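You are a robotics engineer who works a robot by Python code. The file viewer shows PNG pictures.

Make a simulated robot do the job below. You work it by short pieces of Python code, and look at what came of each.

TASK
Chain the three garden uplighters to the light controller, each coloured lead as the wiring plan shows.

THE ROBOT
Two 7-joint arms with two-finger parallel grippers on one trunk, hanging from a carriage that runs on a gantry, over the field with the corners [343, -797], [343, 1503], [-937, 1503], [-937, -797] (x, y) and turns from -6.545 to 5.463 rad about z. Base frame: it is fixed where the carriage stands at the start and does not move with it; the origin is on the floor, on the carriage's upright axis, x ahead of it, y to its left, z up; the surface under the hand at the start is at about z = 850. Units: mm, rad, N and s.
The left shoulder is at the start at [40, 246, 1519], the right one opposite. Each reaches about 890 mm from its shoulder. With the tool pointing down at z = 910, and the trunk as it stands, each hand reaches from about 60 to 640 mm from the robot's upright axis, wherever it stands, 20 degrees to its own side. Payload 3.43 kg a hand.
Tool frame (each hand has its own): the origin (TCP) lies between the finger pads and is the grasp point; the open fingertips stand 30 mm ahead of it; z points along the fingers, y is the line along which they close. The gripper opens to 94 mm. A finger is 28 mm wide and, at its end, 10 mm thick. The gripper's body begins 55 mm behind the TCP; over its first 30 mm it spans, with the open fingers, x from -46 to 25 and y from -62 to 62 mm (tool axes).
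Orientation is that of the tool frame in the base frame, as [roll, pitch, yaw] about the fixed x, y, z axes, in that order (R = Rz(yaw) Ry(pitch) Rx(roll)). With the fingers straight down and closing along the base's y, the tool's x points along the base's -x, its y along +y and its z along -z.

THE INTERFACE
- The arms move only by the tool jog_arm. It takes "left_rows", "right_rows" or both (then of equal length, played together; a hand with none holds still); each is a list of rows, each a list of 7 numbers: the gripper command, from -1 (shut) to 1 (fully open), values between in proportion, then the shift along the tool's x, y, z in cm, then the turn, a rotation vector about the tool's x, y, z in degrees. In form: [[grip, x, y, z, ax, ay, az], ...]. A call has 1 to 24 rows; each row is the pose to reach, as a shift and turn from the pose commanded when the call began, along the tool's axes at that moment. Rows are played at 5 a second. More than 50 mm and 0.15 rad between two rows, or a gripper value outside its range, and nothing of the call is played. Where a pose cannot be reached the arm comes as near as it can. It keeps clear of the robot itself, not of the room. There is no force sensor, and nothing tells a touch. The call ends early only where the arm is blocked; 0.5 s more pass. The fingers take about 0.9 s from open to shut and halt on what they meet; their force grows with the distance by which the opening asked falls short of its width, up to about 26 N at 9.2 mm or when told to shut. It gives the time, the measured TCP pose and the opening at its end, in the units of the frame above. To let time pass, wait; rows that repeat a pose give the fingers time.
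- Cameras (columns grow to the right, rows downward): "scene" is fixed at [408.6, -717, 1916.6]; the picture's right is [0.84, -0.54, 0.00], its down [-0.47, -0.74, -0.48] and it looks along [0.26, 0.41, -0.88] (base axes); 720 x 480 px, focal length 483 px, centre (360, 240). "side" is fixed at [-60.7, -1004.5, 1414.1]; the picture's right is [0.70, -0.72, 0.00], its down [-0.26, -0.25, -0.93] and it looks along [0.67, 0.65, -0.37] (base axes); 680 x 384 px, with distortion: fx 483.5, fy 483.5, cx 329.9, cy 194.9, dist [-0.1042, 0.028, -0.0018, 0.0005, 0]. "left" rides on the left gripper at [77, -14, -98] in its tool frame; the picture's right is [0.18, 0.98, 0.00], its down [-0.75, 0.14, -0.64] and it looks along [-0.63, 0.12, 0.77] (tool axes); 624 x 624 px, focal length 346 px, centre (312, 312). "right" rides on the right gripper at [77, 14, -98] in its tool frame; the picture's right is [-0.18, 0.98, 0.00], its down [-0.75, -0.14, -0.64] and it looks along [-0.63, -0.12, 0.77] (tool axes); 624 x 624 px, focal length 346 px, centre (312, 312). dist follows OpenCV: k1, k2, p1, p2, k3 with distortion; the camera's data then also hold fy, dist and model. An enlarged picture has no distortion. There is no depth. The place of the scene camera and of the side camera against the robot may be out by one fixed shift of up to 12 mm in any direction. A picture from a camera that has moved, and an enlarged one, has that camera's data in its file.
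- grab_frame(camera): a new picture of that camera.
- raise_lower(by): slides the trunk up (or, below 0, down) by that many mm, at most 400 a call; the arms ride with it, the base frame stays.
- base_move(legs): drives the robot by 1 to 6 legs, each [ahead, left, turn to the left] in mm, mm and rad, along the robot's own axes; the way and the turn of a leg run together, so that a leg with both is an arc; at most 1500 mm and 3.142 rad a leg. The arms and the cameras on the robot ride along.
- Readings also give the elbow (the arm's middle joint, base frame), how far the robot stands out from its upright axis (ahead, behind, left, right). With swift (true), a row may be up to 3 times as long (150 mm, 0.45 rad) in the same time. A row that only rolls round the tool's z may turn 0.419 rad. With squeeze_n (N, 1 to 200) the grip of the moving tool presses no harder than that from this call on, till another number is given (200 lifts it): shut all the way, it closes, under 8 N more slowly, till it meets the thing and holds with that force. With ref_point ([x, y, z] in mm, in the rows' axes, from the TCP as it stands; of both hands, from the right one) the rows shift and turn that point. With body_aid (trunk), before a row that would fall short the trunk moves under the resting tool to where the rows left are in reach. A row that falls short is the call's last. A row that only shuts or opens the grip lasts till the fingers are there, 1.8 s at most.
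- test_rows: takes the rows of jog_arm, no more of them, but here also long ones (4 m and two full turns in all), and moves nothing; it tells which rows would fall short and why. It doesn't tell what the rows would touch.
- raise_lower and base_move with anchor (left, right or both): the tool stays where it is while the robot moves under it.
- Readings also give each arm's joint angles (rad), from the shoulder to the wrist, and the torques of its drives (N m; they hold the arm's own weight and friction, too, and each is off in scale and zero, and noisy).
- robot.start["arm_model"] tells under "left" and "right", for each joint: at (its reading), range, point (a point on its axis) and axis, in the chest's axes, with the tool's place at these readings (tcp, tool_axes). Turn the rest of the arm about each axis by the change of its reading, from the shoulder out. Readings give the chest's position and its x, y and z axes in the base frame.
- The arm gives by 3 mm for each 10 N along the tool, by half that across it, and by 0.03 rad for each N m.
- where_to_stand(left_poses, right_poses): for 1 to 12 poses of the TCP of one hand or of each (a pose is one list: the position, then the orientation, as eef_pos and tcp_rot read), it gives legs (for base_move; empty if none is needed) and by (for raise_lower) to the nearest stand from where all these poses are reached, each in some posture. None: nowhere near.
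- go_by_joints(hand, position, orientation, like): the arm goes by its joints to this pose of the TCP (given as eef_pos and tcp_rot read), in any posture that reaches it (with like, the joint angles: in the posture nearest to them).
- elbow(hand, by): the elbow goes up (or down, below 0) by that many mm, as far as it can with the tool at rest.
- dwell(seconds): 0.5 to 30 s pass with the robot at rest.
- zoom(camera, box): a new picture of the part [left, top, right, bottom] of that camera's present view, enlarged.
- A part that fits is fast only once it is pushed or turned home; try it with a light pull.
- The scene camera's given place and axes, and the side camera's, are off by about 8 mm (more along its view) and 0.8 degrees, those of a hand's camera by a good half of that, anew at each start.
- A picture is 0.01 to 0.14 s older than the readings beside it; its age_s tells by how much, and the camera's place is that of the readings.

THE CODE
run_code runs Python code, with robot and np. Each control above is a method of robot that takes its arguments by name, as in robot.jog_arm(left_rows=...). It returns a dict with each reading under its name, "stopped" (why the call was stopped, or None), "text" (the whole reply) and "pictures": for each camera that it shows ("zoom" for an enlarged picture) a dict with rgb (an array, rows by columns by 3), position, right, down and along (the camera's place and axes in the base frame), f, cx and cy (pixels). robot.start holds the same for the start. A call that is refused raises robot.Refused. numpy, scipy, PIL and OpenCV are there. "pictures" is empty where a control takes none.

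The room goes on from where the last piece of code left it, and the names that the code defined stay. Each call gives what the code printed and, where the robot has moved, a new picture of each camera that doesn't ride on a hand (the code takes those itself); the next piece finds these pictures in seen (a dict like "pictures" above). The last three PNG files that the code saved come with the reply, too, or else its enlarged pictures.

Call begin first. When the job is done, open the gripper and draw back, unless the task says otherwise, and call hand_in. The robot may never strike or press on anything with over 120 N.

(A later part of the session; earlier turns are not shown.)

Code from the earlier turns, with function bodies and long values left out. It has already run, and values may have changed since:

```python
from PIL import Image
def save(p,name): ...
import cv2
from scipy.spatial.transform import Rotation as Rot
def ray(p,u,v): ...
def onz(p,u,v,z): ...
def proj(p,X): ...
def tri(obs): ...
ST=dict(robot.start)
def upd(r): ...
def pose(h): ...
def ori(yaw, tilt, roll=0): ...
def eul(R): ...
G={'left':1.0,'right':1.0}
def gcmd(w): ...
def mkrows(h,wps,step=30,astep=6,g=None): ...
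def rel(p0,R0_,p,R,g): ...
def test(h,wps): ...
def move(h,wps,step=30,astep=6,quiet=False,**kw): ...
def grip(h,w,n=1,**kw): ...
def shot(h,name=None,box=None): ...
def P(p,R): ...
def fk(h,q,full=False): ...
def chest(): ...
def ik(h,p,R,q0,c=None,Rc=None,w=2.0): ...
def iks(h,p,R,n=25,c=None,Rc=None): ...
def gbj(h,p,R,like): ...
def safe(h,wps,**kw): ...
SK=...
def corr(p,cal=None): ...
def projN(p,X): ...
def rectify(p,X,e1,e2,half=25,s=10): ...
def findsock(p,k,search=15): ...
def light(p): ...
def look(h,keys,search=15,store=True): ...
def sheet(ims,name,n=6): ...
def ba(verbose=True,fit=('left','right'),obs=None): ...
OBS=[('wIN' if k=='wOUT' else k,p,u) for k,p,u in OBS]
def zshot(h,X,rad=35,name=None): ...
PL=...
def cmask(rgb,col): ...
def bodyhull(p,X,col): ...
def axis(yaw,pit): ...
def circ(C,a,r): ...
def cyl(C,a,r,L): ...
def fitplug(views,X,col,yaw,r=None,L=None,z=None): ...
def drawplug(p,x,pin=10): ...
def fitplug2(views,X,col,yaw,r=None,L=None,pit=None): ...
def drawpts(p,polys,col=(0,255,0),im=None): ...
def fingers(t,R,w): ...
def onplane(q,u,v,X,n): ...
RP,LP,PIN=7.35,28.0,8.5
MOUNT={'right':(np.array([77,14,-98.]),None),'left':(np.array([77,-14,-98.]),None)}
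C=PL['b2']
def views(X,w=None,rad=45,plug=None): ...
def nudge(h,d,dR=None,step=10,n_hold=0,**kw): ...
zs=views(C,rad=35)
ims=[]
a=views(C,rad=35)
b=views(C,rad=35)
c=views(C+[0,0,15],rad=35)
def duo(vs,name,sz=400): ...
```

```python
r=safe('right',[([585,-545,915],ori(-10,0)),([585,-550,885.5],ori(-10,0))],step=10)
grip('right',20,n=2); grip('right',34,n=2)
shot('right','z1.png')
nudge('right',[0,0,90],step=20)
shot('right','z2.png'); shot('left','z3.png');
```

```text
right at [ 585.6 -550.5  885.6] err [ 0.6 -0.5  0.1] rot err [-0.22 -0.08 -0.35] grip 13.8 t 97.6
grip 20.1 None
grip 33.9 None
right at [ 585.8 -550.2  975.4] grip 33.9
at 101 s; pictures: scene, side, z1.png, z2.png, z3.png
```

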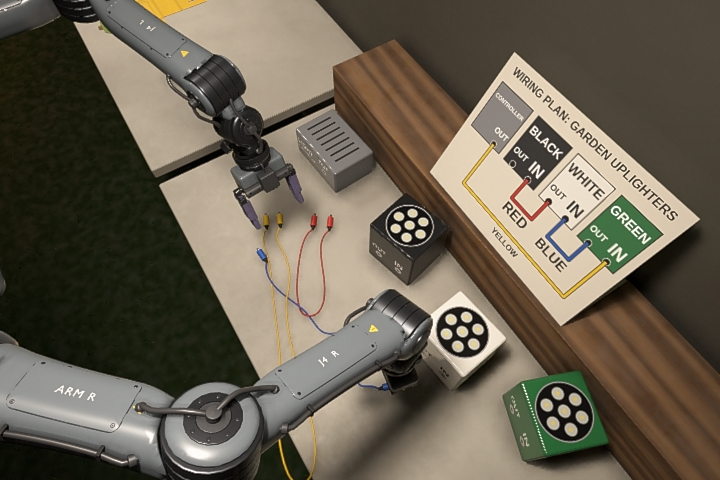

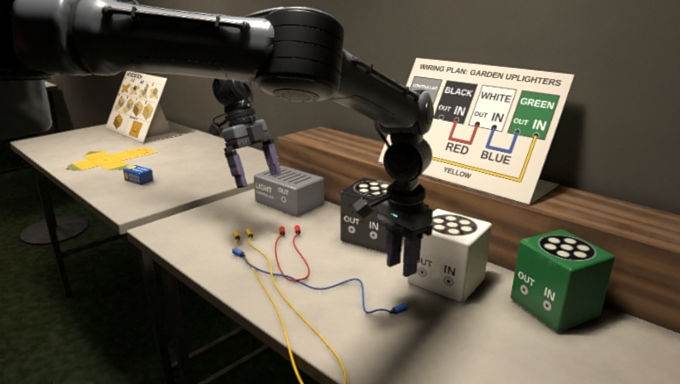

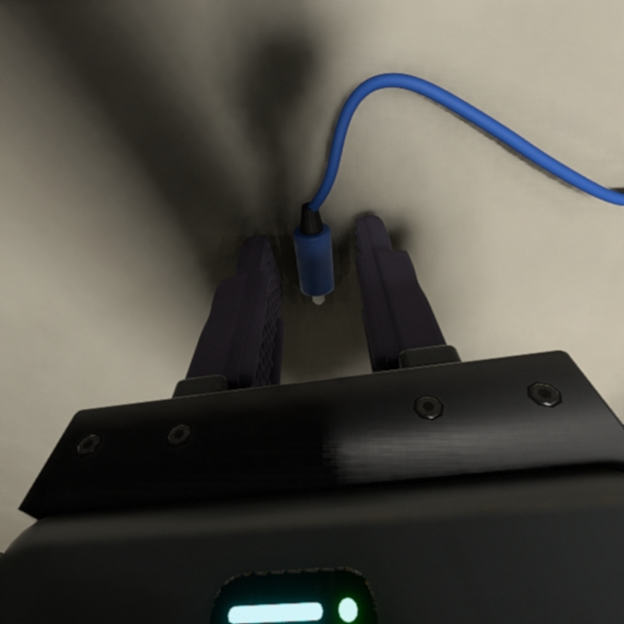

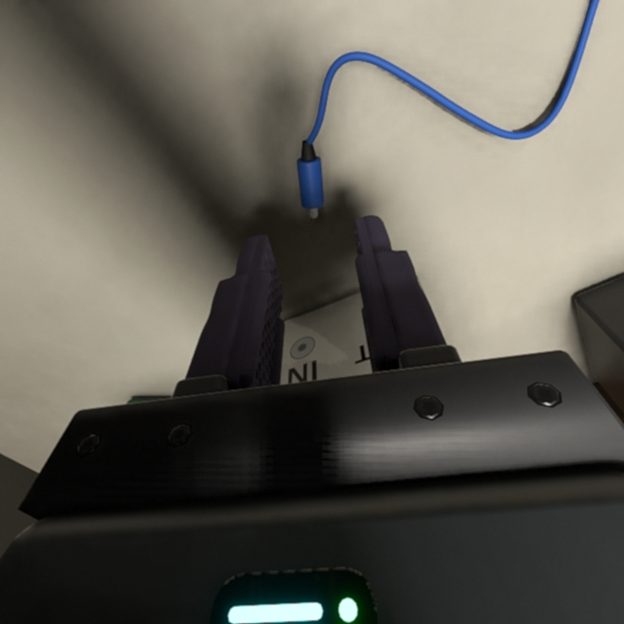

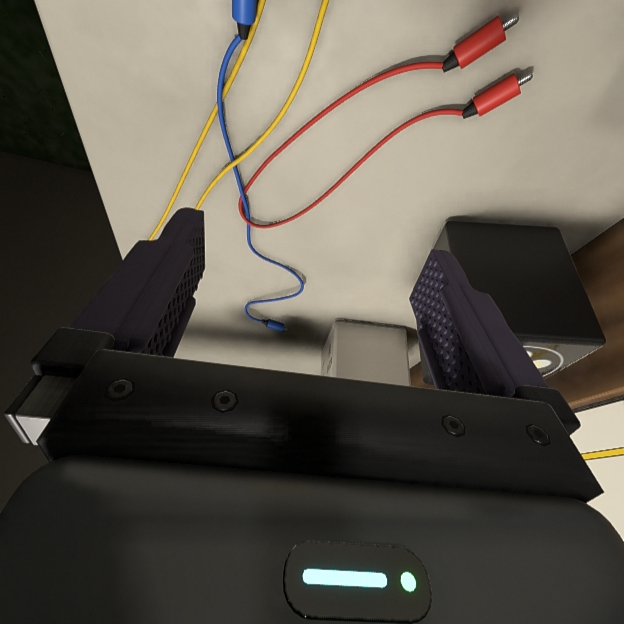

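```python
TILT=22; ZP=857.4
def grasp_pose(C,yaw,tilt=TILT,s0=-14.5,h=-6.5):
    R=ori(yaw,tilt); corner=np.array([C[0],C[1],ZP])+axis(yaw,0)*s0+[0,0,h]
    return corner-R@[14,0,30],R
def cmask(rgb,col):
    f=cv2.GaussianBlur(rgb,(0,0),1.2).astype(float); r,g,b=f[...,0],f[...,1],f[...,2]
    if col=='b': m=(b>1.25*r+3)&(b>1.08*g)&(g>1.02*r)&(b>18)
    if col=='y': m=(b<0.52*r)&(g>0.55*r)&(g<1.0*r)&(r>25)
    if col=='r': m=(r>1.6*g+3)&(r>1.6*b)&(r>22)
    return m.astype(np.uint8)
def locate(h,X,col,yaw,z=None,name=None):
    zz=zshot(h,X,35); x,cs,e=fitplug2([zz],np.array(X,float),col,yaw,r=RP,L=LP,pit=0)
    C=onz(corr(zz),*cs[0][1],ZP if z is None else z); print(h,'plug',C,'yaw',round(x[0],1),'fit',round(e,2))
    im=drawplug(zz,np.r_[C,x[0],0,RP,LP],PIN)[::-1,::-1]
    if name: Image.fromarray(im).save(name)
    return C,x[0],zz,cs[0][1]
safe('left',[([545,50,1010],ori(-88,48))])
grip('right',27)
t,R=grasp_pose(PL['y2'],66)
safe('right',[([540,-400,1010],ori(10,10)),([560,-150,980],ori(60,20)),(t+[0,0,45],R)]); print(ST['right_joint angles'])
a=locate('right',PL['y2'],'y',66,name='z1.png'); b=locate('left',PL['y2'],'y',66,name='z2.png')
print(tri([(corr(a[2]),*a[3]),(corr(b[2]),*b[3])]))
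```

```text
left at [ 546.5   51.9 1009.3] err [ 1.5  1.9 -0.7] rot err [-0.18 -0.22  0.14] grip 94.0 t 102.8
grip 26.6 None
right at [578.3 -83.1 928.2] err [-0.47 -0.2  -0.76] rot err [-0.2   0.12  0.05] grip 26.6 t 107.9
[1.361, 0.272, -1.953, 1.351, -0.717, -0.075, 1.477]
right plug [564.09 -72.09 857.4 ] yaw 3.5 fit 7.24
left plug [557.28 -52.32 857.4 ] yaw 24.6 fit 11.75
(array([562.83, -66.09, 848.81]), array([3.63, 3.63]))
at 108 s; pictures: scene, side, z1.png, z2.png
```

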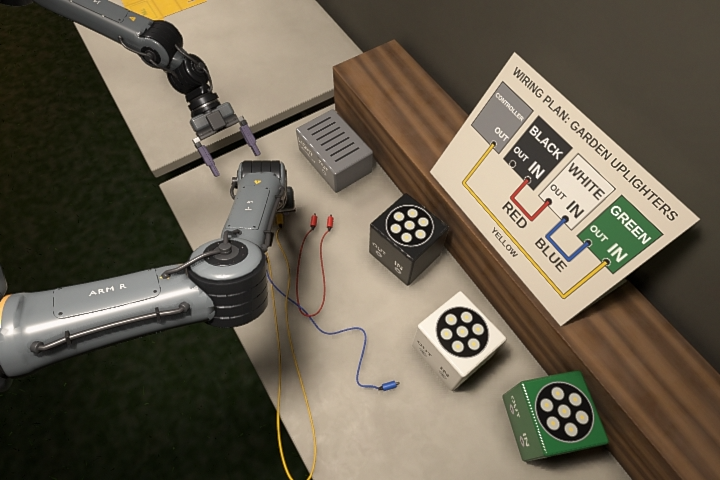

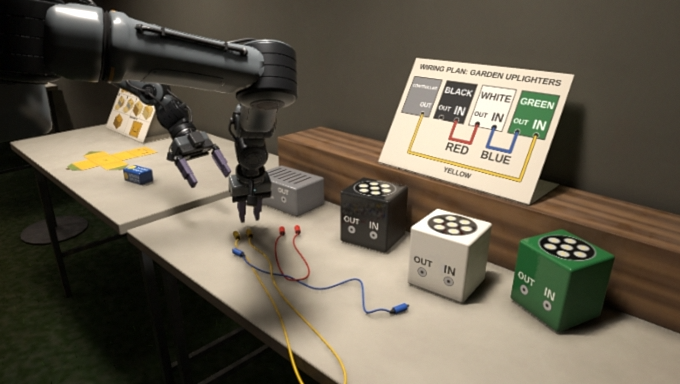

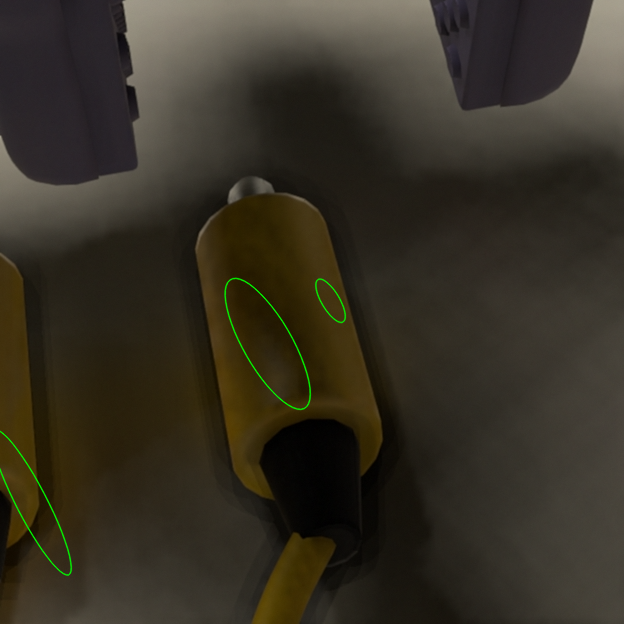

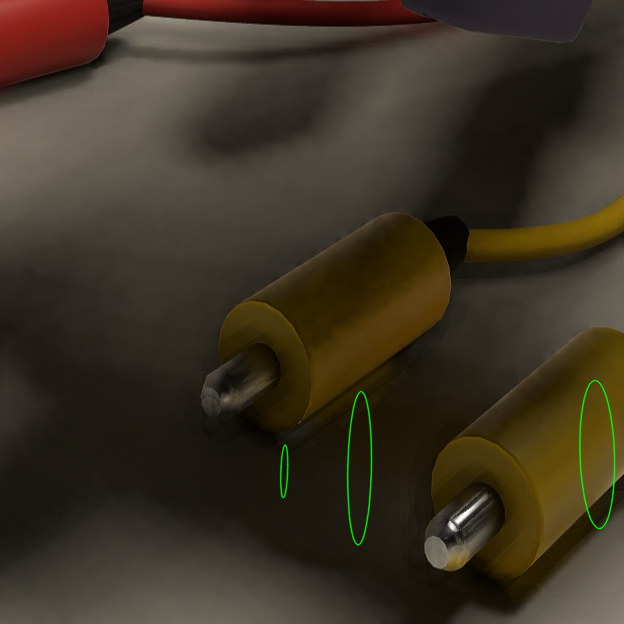

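```python
def bright(im,g=0.65): return (255*(im/255.)**g).astype(np.uint8)
def overlay(C,yaw,pit=0,rad=35,name='z3.png',hands=('left','right'),fing=True):
    ims=[]; t,R=pose('right'); zs=[]
    for h in hands:
        z=zshot(h,C,rad); zs.append(z); z2=dict(z); z2['rgb']=bright(z['rgb'])
        im=drawplug(z2,np.r_[C,yaw,pit,RP,LP],PIN)
        if fing and h=='left': im=drawpts(z,fingers(t,R,ST['right_grip_width']),(0,200,255),im)
        ims.append(im[::-1,::-1])
    sheet(ims,name,len(ims)); return zs
overlay(PL['y2'],66,name='z1.png')
move('right',[(t+[0,0,14],R)],step=8)
overlay(PL['y2'],66,name='z2.png');
```

```text
right at [578.6 -82.1 899.5] err [-0.17  0.8   1.54] rot err [-0.01 -0.03 -0.03] grip 26.6 t 109.0
at 109 s; pictures: scene, side, z1.png, z2.png
```

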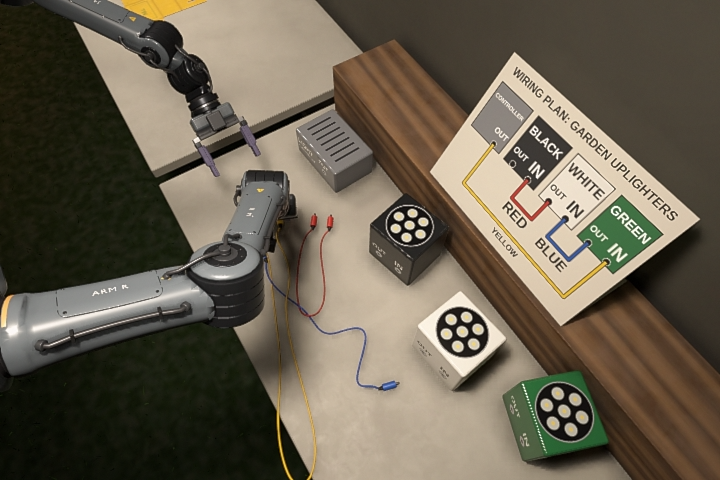

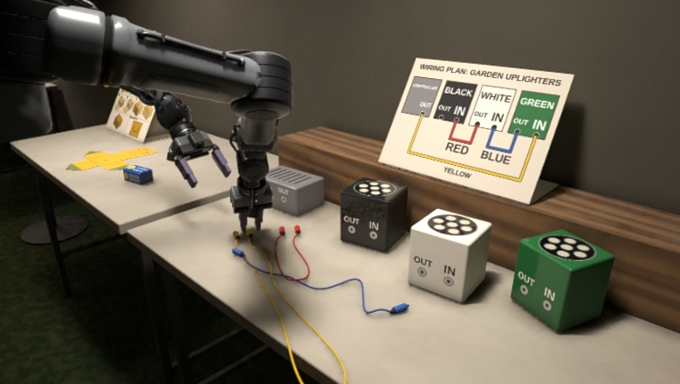

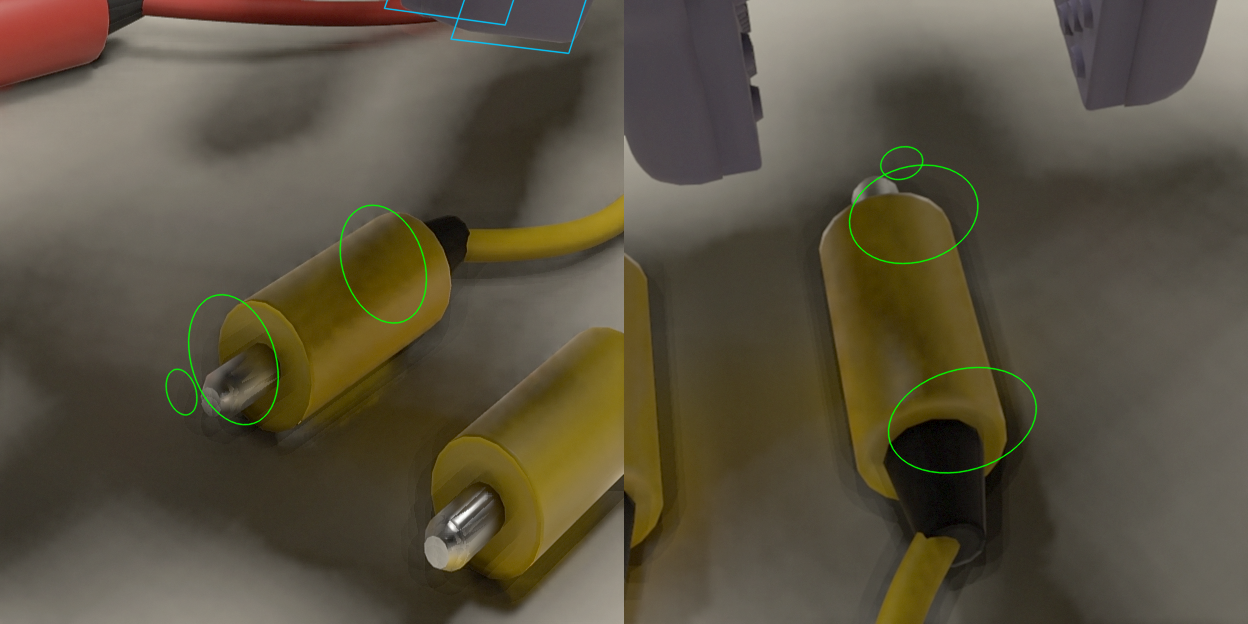

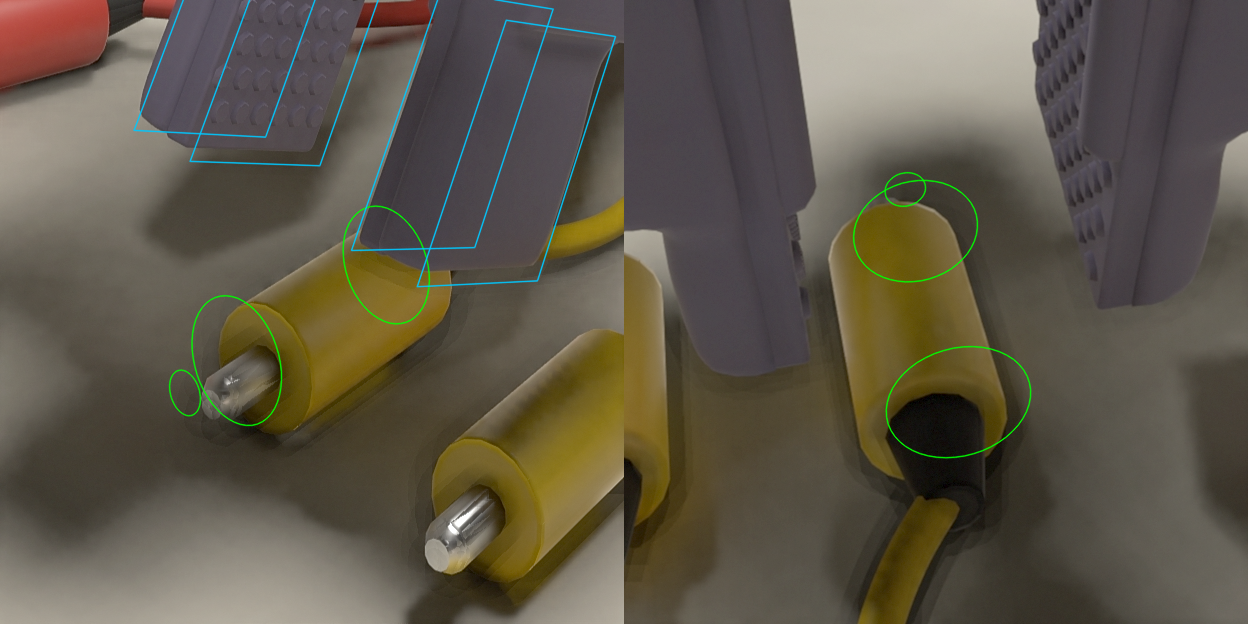

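```python
from scipy.optimize import minimize
from scipy.ndimage import map_coordinates
def plugness(rgb,col):
    f=cv2.GaussianBlur(rgb,(0,0),1.0).astype(np.float32)+4; r,g,b=f[...,0],f[...,1],f[...,2]
    if col=='y': return np.clip((np.minimum(r,g*1.3)-b)/(r+b),0,.7)/.7
    if col=='b': return np.clip((b-r+.3*(g-r))/(r+b)+.12,0,.6)/.6
    if col=='r': return np.clip((r-g)/(r+g),0,.5)/.5
def silh(q,C,a,n=120):
    pts=projN(q,cyl(C,a,RP,LP)).astype(np.float32); h=cv2.convexHull(pts)[:,0].astype(float); h=np.r_[h,h[:1]]
    d=np.r_[0,np.cumsum(np.linalg.norm(np.diff(h,axis=0),axis=1))]; s=np.linspace(0,d[-1],n,endpoint=False)
    i=np.clip(np.searchsorted(d,s,side='right')-1,0,len(h)-2); tg=h[i+1]-h[i]; tg/=np.linalg.norm(tg,axis=1)[:,None]+1e-9
    p=h[i]+tg*(s-d[i])[:,None]; nn=np.c_[tg[:,1],-tg[:,0]]; nn*=np.sign(((p-p.mean(0))*nn).sum(1))[:,None]
    return p,nn
def edgefit(z,X,col,yaw,pit=0,free='yaw',rng_=7,yr=(0,)):
    q=corr(z); Pm=plugness(z['rgb'],col); X=np.array(X,float); s=z['f']/((X-q['position'])@q['along'])
    def mk(x): return X+q['right']*x[0]+q['down']*x[1], (yaw+x[2] if free=='yaw' else yaw), (pit+x[2] if free=='pit' else pit)
    def sc(x,M,dl):
        C,y,pt=mk(x); p,nn=silh(q,C,axis(y,pt))
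        a=map_coordinates(M,(p-nn*dl*s-.5)[:,::-1].T,order=1,mode='nearest'); b=map_coordinates(M,(p+nn*dl*s-.5)[:,::-1].T,order=1,mode='nearest')
        return -np.mean(a-b)
    M=cv2.GaussianBlur(Pm,(0,0),.7*s); g=np.arange(-rng_,rng_+.1,1.5)
    x=min(([i,j,k] for i in g for j in g for k in yr),key=lambda x:sc(x,M,1.2)); x=np.array(x,float)
    for sg,dl in[(.7,1.0),(.25,.4)]:
        M=cv2.GaussianBlur(Pm,(0,0),sg*s)
        o=minimize(sc,x,args=(M,dl),method='Nelder-Mead',options=dict(initial_simplex=x+np.r_[np.zeros((1,3)),np.diag([.7,.7,3])],xatol=.02,fatol=1e-5)); x=o.x
    C,y,pt=mk(x); return projN(q,C),y,pt,-o.fun
def locate(X,col,yaw,hands=('left','right'),name='z3.png',z=ZP,rng_=7,yr=(0,)):
    ims=[];ob=[];out={}
    for h in hands:
        zz=zshot(h,X,38); u,y,pt,s=edgefit(zz,X,col,yaw,rng_=rng_,yr=yr); C=onz(corr(zz),*u,z)
        u,y,pt,s=edgefit(zz,C,col,y,rng_=0); C=onz(corr(zz),*u,z)
        print(h,'plug',C,'yaw',round(y,1),'score',round(s,2)); ob.append((corr(zz),*u)); out[h]=(C,y)
        z2=dict(zz); z2['rgb']=bright(zz['rgb']); ims.append(drawplug(z2,np.r_[C,y,0,RP,LP],PIN)[::-1,::-1])
    if len(ob)>1: out['tri']=tri(ob)[0]; print('tri',*tri(ob))
    sheet(ims,name,len(ims)); return out
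o=locate(PL['y2'],'y',66)
```

```text
left plug [580.73 -71.88 857.4 ] yaw 66.7 score 0.23
right plug [580.53 -72.13 857.4 ] yaw 65.2 score 0.27
tri [580.68 -71.99 857.29] [0.08 0.08]
at 109 s; pictures: z3.png
```

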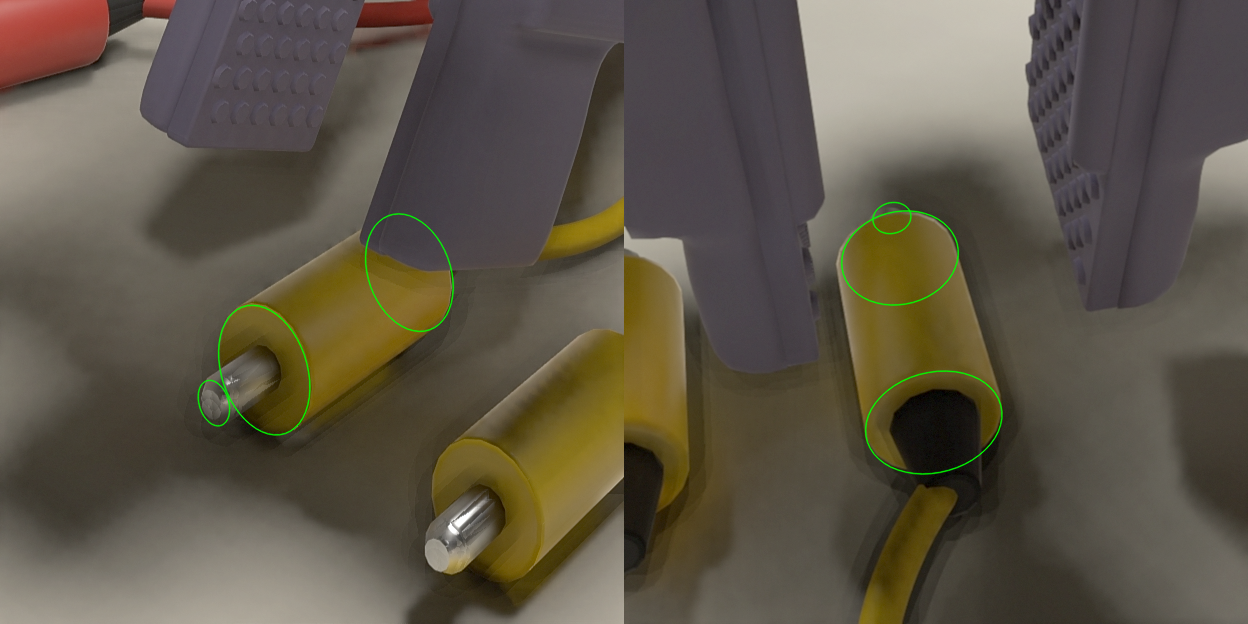

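```python
ss=[(o[1]['T'],o[1]) for o in OBS if o[1]['hand']=='right']
RM=Rot.from_matrix([T[1].T@np.c_[p['right'],p['down'],p['along']] for T,p in ss]).mean().as_matrix(); TM=np.mean([T[1].T@(p['position']-T[0]) for T,p in ss],0); print(TM)
def campose():
    p=shot('right'); R=np.c_[p['right'],p['down'],p['along']]@RM.T; R=Rot.from_matrix(R).as_matrix(); return p['position']-R@TM,R
def best():
    t1,R1=pose('right'); t2,R2=campose(); return (t1+t2)/2,Rot.from_matrix([R1,R2]).mean().as_matrix()
def goto(t,R,step=8,**kw):
    t0,R0_=best(); return nudge('right',t-t0,np.degrees(Rot.from_matrix(R@R0_.T).as_rotvec()),step=step,**kw)
def incam(X,col,yaw):
    # plug centre in the right camera, as tool-frame direction: free of pose noise
    zz=zshot('right',X,38); u,y,pt,s=edgefit(zz,X,col,yaw,rng_=4.5); return np.array([(u[0]-zz['cx'])/zz['f'],(u[1]-zz['cy'])/zz['f']])
C=o['tri']; C[2]=ZP; t,R=grasp_pose(C,66,h=-7.0)
goto(t+[0,0,13],R); goto(t+[0,0,3],R,step=5)
print(best()[0]-t, incam(C,'y',66)*150)
for i in range(3):
    nudge('right',[0,0,-1.2]); print(best()[0]-t, incam(C,'y',66)*150, ST['right_joint torques'])
overlay(C,66);
```

```text
[ 76.75  14.29 -97.98]
right at [575.  -84.2 896.9] grip 26.6 
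right at [577.1 -83.  886. ] grip 26.6 
[ 0.65 -0.53  2.41] [  2.35 -24.01]
right at [576.8 -83.5 885.1] grip 26.6 
[ 0.97 -0.    1.52] [  2.72 -23.13] [21.26, -1.33, 7.6, 0.85, 0.84, 0.31, -0.11]
right at [575.8 -84.1 883.2] grip 26.6 
[ 0.72 -0.27 -0.68] [  2.87 -22.42] [21.61, -1.54, 7.45, 0.7, 0.9, 0.25, -0.1]
right at [576.  -84.1 882.8] grip 26.6 
[ 0.88 -0.32 -1.12] [  3.04 -22.08] [21.25, -1.63, 7.37, 0.77, 0.69, 0.21, -0.06]
at 112 s; pictures: scene, side, z3.png
```

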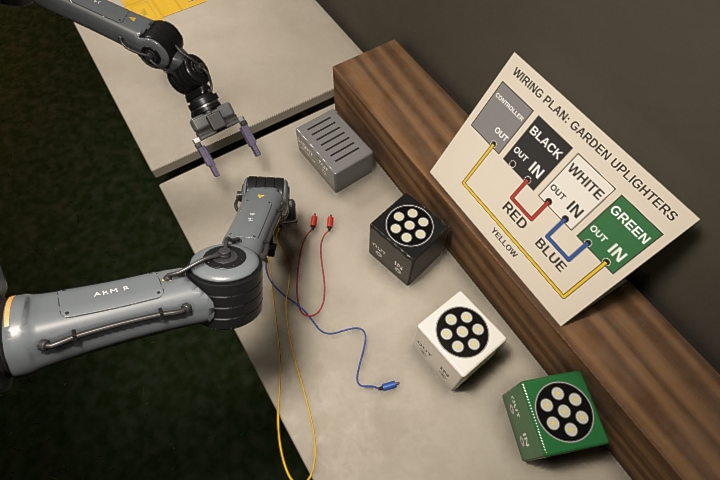

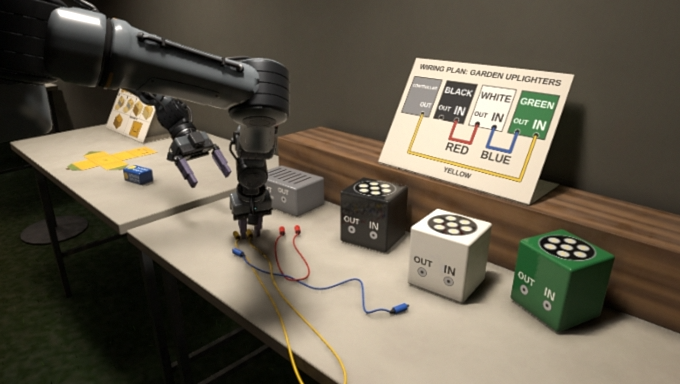

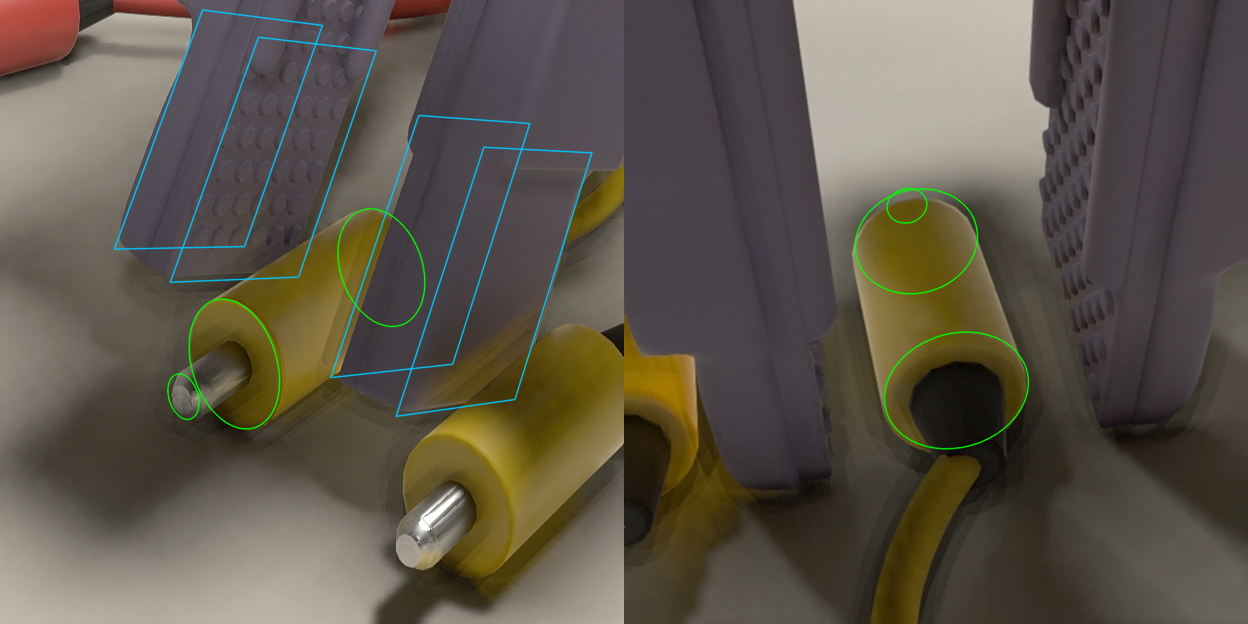

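```python
nudge('right',[-0.6,0.3,0.5])
grip('right',0,n=3,squeeze_n=200)
overlay(C,66,name='z1.png',fing=False)
nudge('right',[0,0,25],step=6)
overlay(C+[0,0,25],66,name='z2.png',fing=False);
```

```text
right at [576.1 -83.  883.2] grip 26.8 
grip 13.5 None
right at [574.2 -83.7 908.2] grip 13.5
at 115 s; pictures: scene, side, z1.png, z2.png
```

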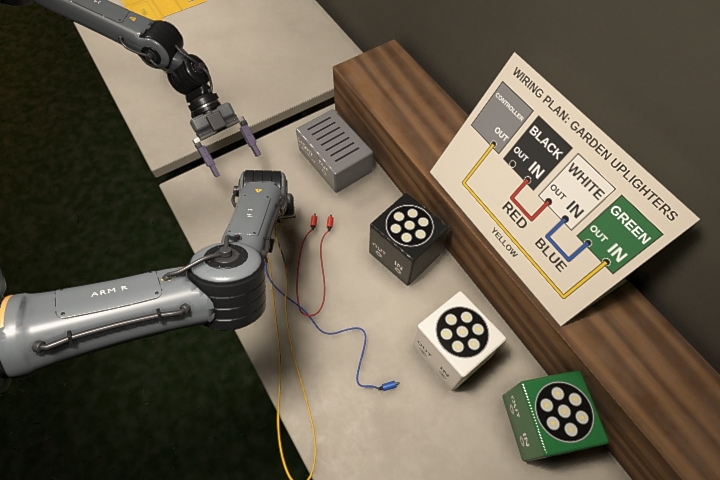

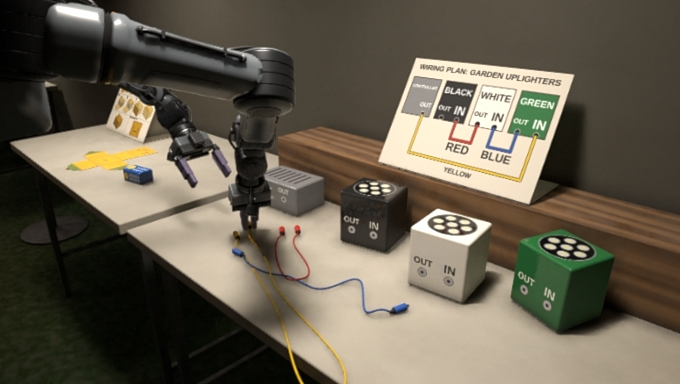

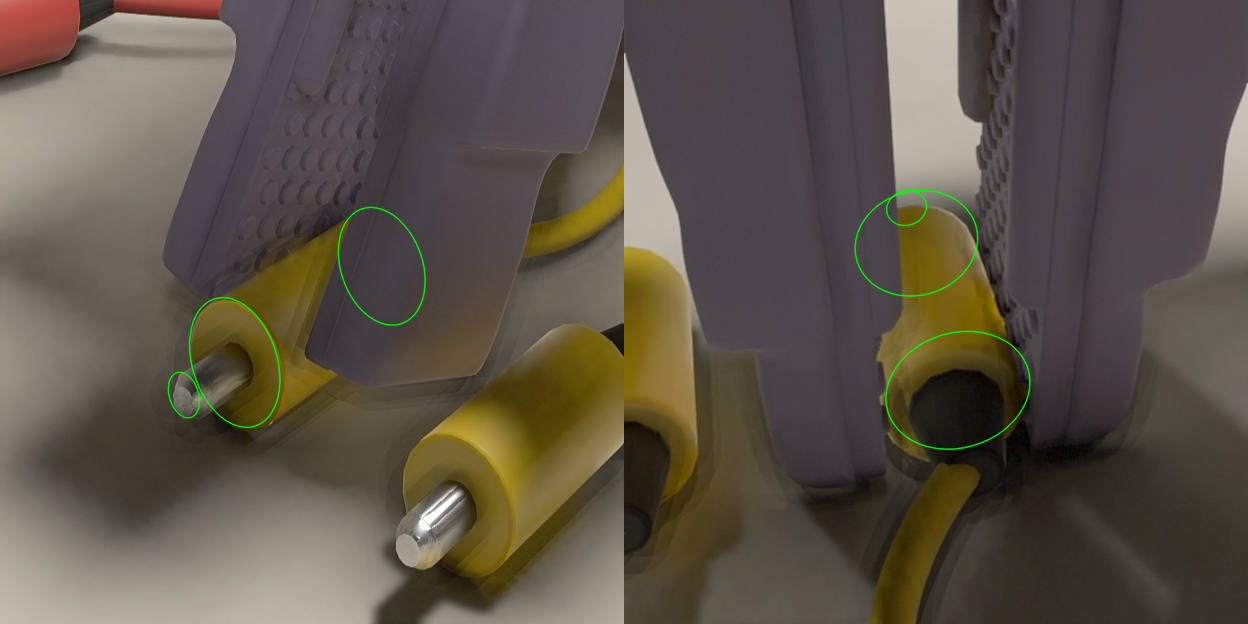

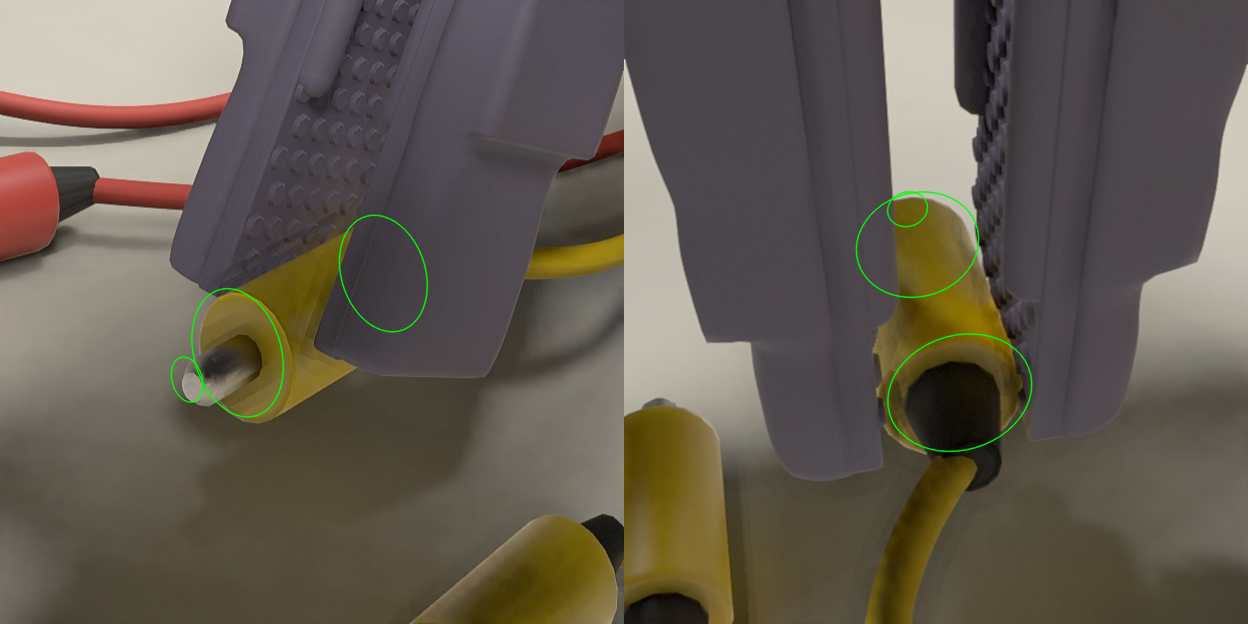

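```python
def campos2tcp(h,cam,R): return np.array(cam)-R@MOUNT[h][0]
qr=np.array(ST['right_joint angles']); ql=np.array(ST['left_joint angles'])
for cy,hd in [(-400,0),(-500,0),(-600,0),(-500,-.2),(-600,-.2),(-700,0)]:
    c=np.array([40,cy,1378.]); Rc=Rot.from_euler('z',hd).as_matrix(); print(cy,hd)
    for h,p,R,q in [('right',[715,-772,918],ori(-21,22),qr),('right',[735,-714,918],ori(-21,22),qr),('right',[660,-600,918],ori(7,22),qr),('left',[640,-590,1070],ori(-65,45),ql),('left',[600,-400,1030],ori(-70,45),ql)]:
        qq,e=ik(h,p,R,q,c,Rc); print('  ',h,p,qq,round(e,1))
```

```text
-400 0
   right [715, -772, 918] [ 1.26  0.56 -1.71  0.83 -0.86 -0.23  2.2 ] 0.0
   right [735, -714, 918] [ 1.25  0.4  -1.68  0.7  -0.89 -0.25  2.21] 0.0
   right [660, -600, 918] [ 1.29  0.53 -1.8   1.27 -0.82 -0.33  2.11] 0.0
   left [640, -590, 1070] [ 1.4   0.01 -1.69  1.11 -0.6  -0.05  1.47] 0.0
   left [600, -400, 1030] [ 1.37  0.55 -1.77  1.57 -0.5   0.02  1.3 ] 0.0
-500 0
   right [715, -772, 918] [ 1.25  0.42 -1.68  0.87 -0.93 -0.35  2.34] 0.0
   right [735, -714, 918] [ 1.24  0.22 -1.65  0.65 -0.94 -0.34  2.3 ] 0.0
   right [660, -600, 918] [ 1.27  0.31 -1.75  1.16 -0.89 -0.4   2.21] 0.0
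   left [640, -590, 1070] [ 1.41  0.29 -1.71  1.37 -0.58 -0.04  1.45] 0.0
   left [600, -400, 1030] [ 1.39  0.77 -1.81  1.63 -0.49  0.15  1.2 ] 0.0
-600 0
   right [715, -772, 918] [ 1.24  0.21 -1.64  0.77 -0.98 -0.42  2.42] 0.0
   right [735, -714, 918] [ 1.2  -0.06 -1.48  0.34 -0.93 -0.46  2.18] 0.1
   right [660, -600, 918] [ 1.24  0.04 -1.71  0.92 -0.94 -0.42  2.23] 0.0
   left [640, -590, 1070] [ 1.43  0.54 -1.74  1.52 -0.55  0.04  1.38] 0.0
   left [600, -400, 1030] [ 1.42  0.95 -1.85  1.61 -0.5   0.31  1.08] 0.0
-500 -0.2
   right [715, -772, 918] [ 1.18 -0.05 -1.25  0.24 -0.82 -0.49  1.71] 0.2
   right [735, -714, 918] [ 1.06 -0.19 -0.56  0.2  -0.25 -0.9   0.9 ] 0.6
   right [660, -600, 918] [ 1.25 -0.01 -1.75  0.83 -0.88 -0.3   2.03] 0.0
   left [640, -590, 1070] [ 1.41  0.59 -1.71  1.6  -0.55 -0.14  1.52] 0.0
   left [600, -400, 1030] [ 1.38  1.08 -1.84  1.82 -0.43  0.08  1.22] 0.0
-600 -0.2
   right [715, -772, 918] [ 1.11 -0.19 -0.98  0.24 -0.66 -0.77  1.52] 0.2
   right [735, -714, 918] [ 1.03 -0.36 -0.52  0.18 -0.01 -0.93  0.78] 12.7
   right [660, -600, 918] [ 1.19 -0.34 -1.7   0.44 -0.89 -0.31  1.94] 0.1
   left [640, -590, 1070] [ 1.43  0.85 -1.76  1.73 -0.51 -0.05  1.43] 0.0
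   left [600, -400, 1030] [ 1.41  1.27 -1.87  1.78 -0.45  0.26  1.08] 0.0
-700 0
   right [715, -772, 918] [ 1.2  -0.08 -1.53  0.44 -0.98 -0.49  2.33] 0.1
   right [735, -714, 918] [ 1.04 -0.3  -0.65  0.21 -0.17 -1.    1.15] 0.7
   right [660, -600, 918] [ 1.16 -0.34 -1.55  0.37 -0.89 -0.46  1.97] 0.1
   left [640, -590, 1070] [ 1.46  0.75 -1.77  1.57 -0.54  0.16  1.28] 0.0
   left [600, -400, 1030] [ 1.45  1.06 -1.89  1.49 -0.54  0.51  0.93] 0.0
at 115 s; pictures: none, as the robot has not moved
```

```python
safe('left',[([530,90,1100],ori(-80,40))])
r=safe('right',[([560,-120,970],ori(62,22)),([520,-230,1080],ori(45,22)),([490,-380,1160],ori(25,22))],step=20,astep=4)
print(ST['right_joint angles'],ST['right_grip_width'])
shot('right','z1.png');
```

```text
left at [ 529.8   88.  1100.6] err [-0.2 -2.   0.6] rot err [-0.15  0.22 -0.34] grip 94.0 t 116.3
right at [ 493.5 -379.2 1161.6] err [3.5 0.8 1.6] rot err [-0.32  0.23  0.17] grip 13.5 t 121.2
[1.731, 1.248, -1.709, 2.206, -1.223, -0.138, 2.072] 13.5
at 121 s; pictures: scene, side, z1.png
```

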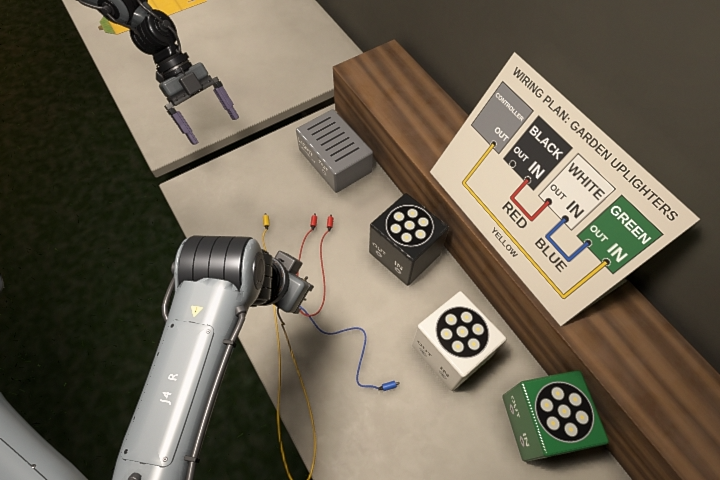

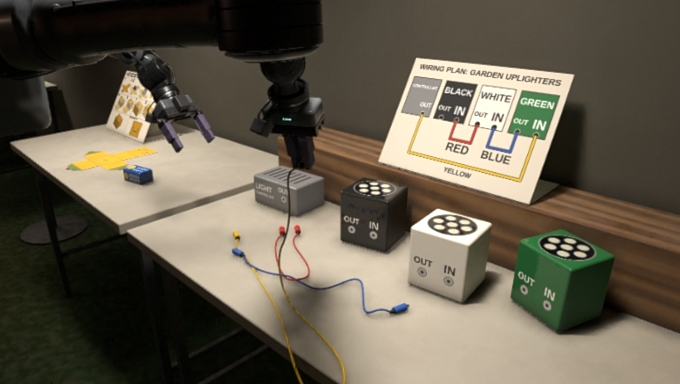

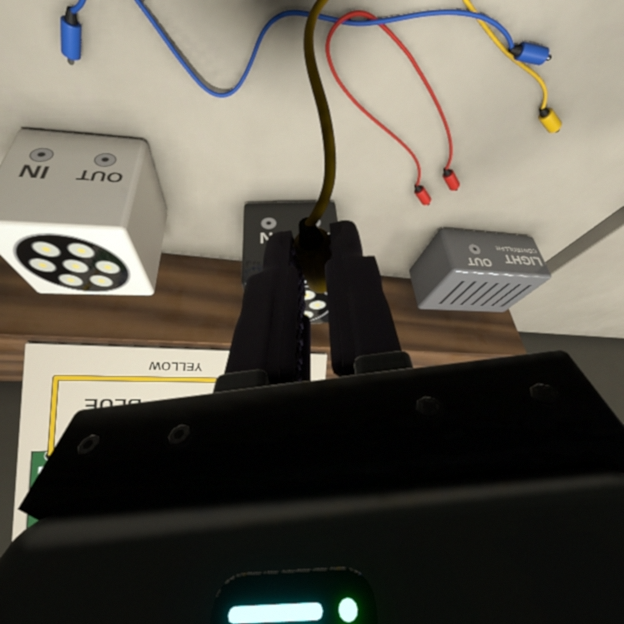

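```python
r=upd(robot.base_move(legs=[[-8,-190,0]])); print(r['stopped'],ST['robot x, y, heading'])
if not r['stopped']:
    r=upd(robot.base_move(legs=[[0,-195,0]])); print(r['stopped'],ST['robot x, y, heading'])
print(pose('right')[0],pose('left')[0],ST['right_grip_width'])
shot('left','z1.png');shot('right','z2.png');
```

```text
None [36.7, -275.3, 0.008]
None [37.2, -474.1, 0.0]
[ 485.8 -767.5 1160.8] [ 522.9 -300.6 1098.5] 13.5
at 126 s; pictures: scene, side, z1.png, z2.png
```

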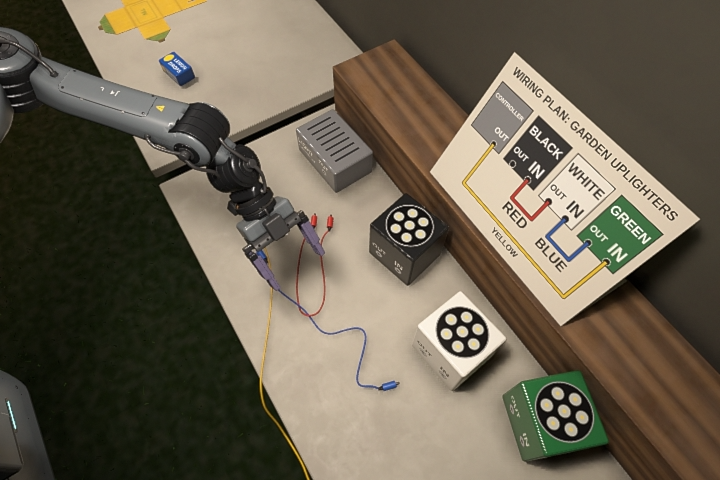

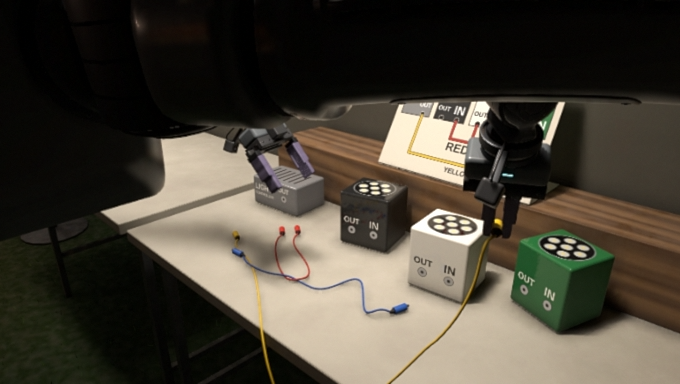

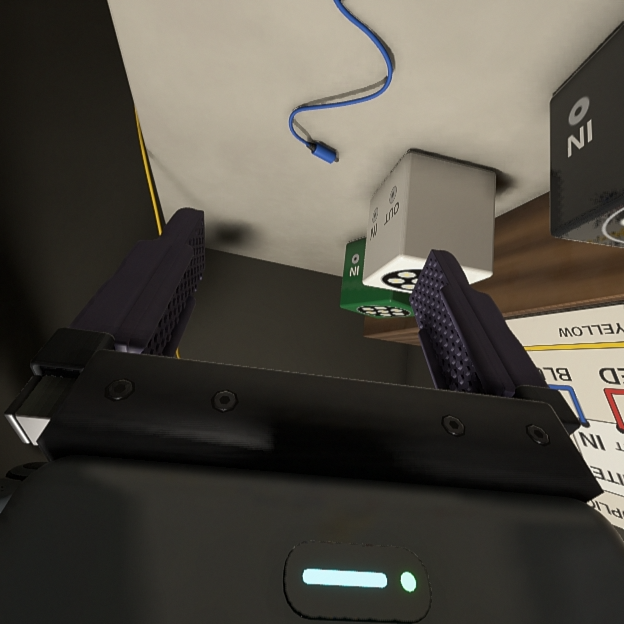

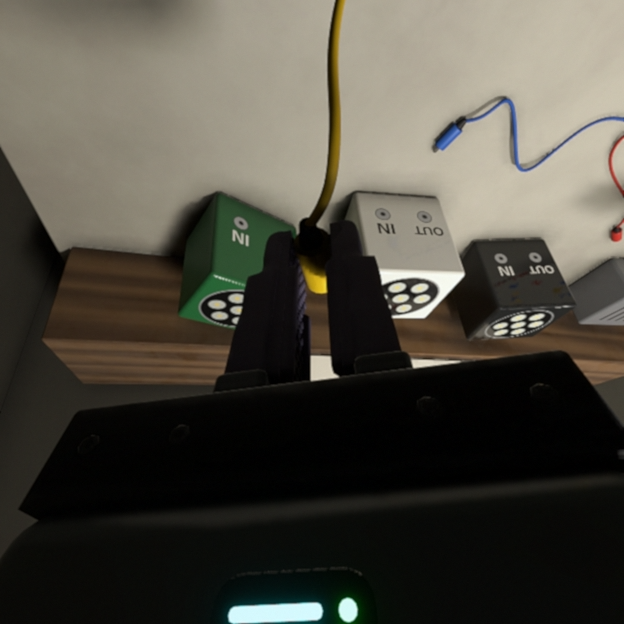

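```python
SK['gIN'][0]=SK['gOUT'][0]+60*axis(-21-90,0); SK['gIN'][1]=SK['gOUT'][1]=-21
n0=len(OBS)
ims=look('right',['gIN','wIN','wOUT','kIN','kOUT'],search=10)[0]
ims+=look('left',['gIN','kIN'],search=10)[0]
safe('right',[([560,-790,1100],ori(0,22))],step=20,astep=4)
ims+=look('right',['gIN','gOUT','wIN','wOUT'],search=10)[0]
r=upd(robot.raise_lower(by=-40))
safe('right',[([640,-770,1010],ori(-15,22))],step=20,astep=4)
ims+=look('right',['gIN','gOUT','wIN','wOUT'],search=10)[0]
safe('left',[([600,-560,1070],ori(-52,42))])
ims+=look('left',['gIN','gOUT','wIN','wOUT'],search=10)[0]
sheet(ims,'z1.png')
for k,p,u in OBS[n0:]:
    q=corr(p); X=SK[k][0]; print(k,p['hand'],(projN(q,X)-u)/p['f']*((X-q['position'])@q['along']))
shot('left','z2.png');shot('right','z3.png');
```

```text
right at [ 559.1 -791.  1099.7] err [-0.9 -1.  -0.3] rot err [ 0.09  0.23 -0.17] grip 13.5 t 129.3
right at [ 636.7 -771.9 1008.5] err [-3.3 -1.9 -1.5] rot err [-0.24  0.06  0.31] grip 13.5 t 132.1
left at [ 600.2 -559.  1071.5] err [0.2 1.  1.5] rot err [ 0.01 -0.19  0.14] grip 94.0 t 134.8
gIN right [-2.01  2.22]
wIN right [-3.06  2.08]
wOUT right [-3.17  1.97]
kIN right [-2.49  2.27]
kOUT right [-2.4   2.09]
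gIN left [-1.95 -5.02]
kIN left [-0.  -1.8]
gIN right [-1.95 -0.04]
gOUT right [-2.19 -0.78]
wIN right [-3.47  0.1 ]
wOUT right [-3.86 -0.02]
gOUT right [-0.43 -2.52]
gIN left [ 0.56 -3.87]
gOUT left [ 0.3  -4.21]
wIN left [ 1.04 -2.42]
wOUT left [ 0.79 -1.94]
at 135 s; pictures: scene, side, z1.png, z2.png, z3.png
```

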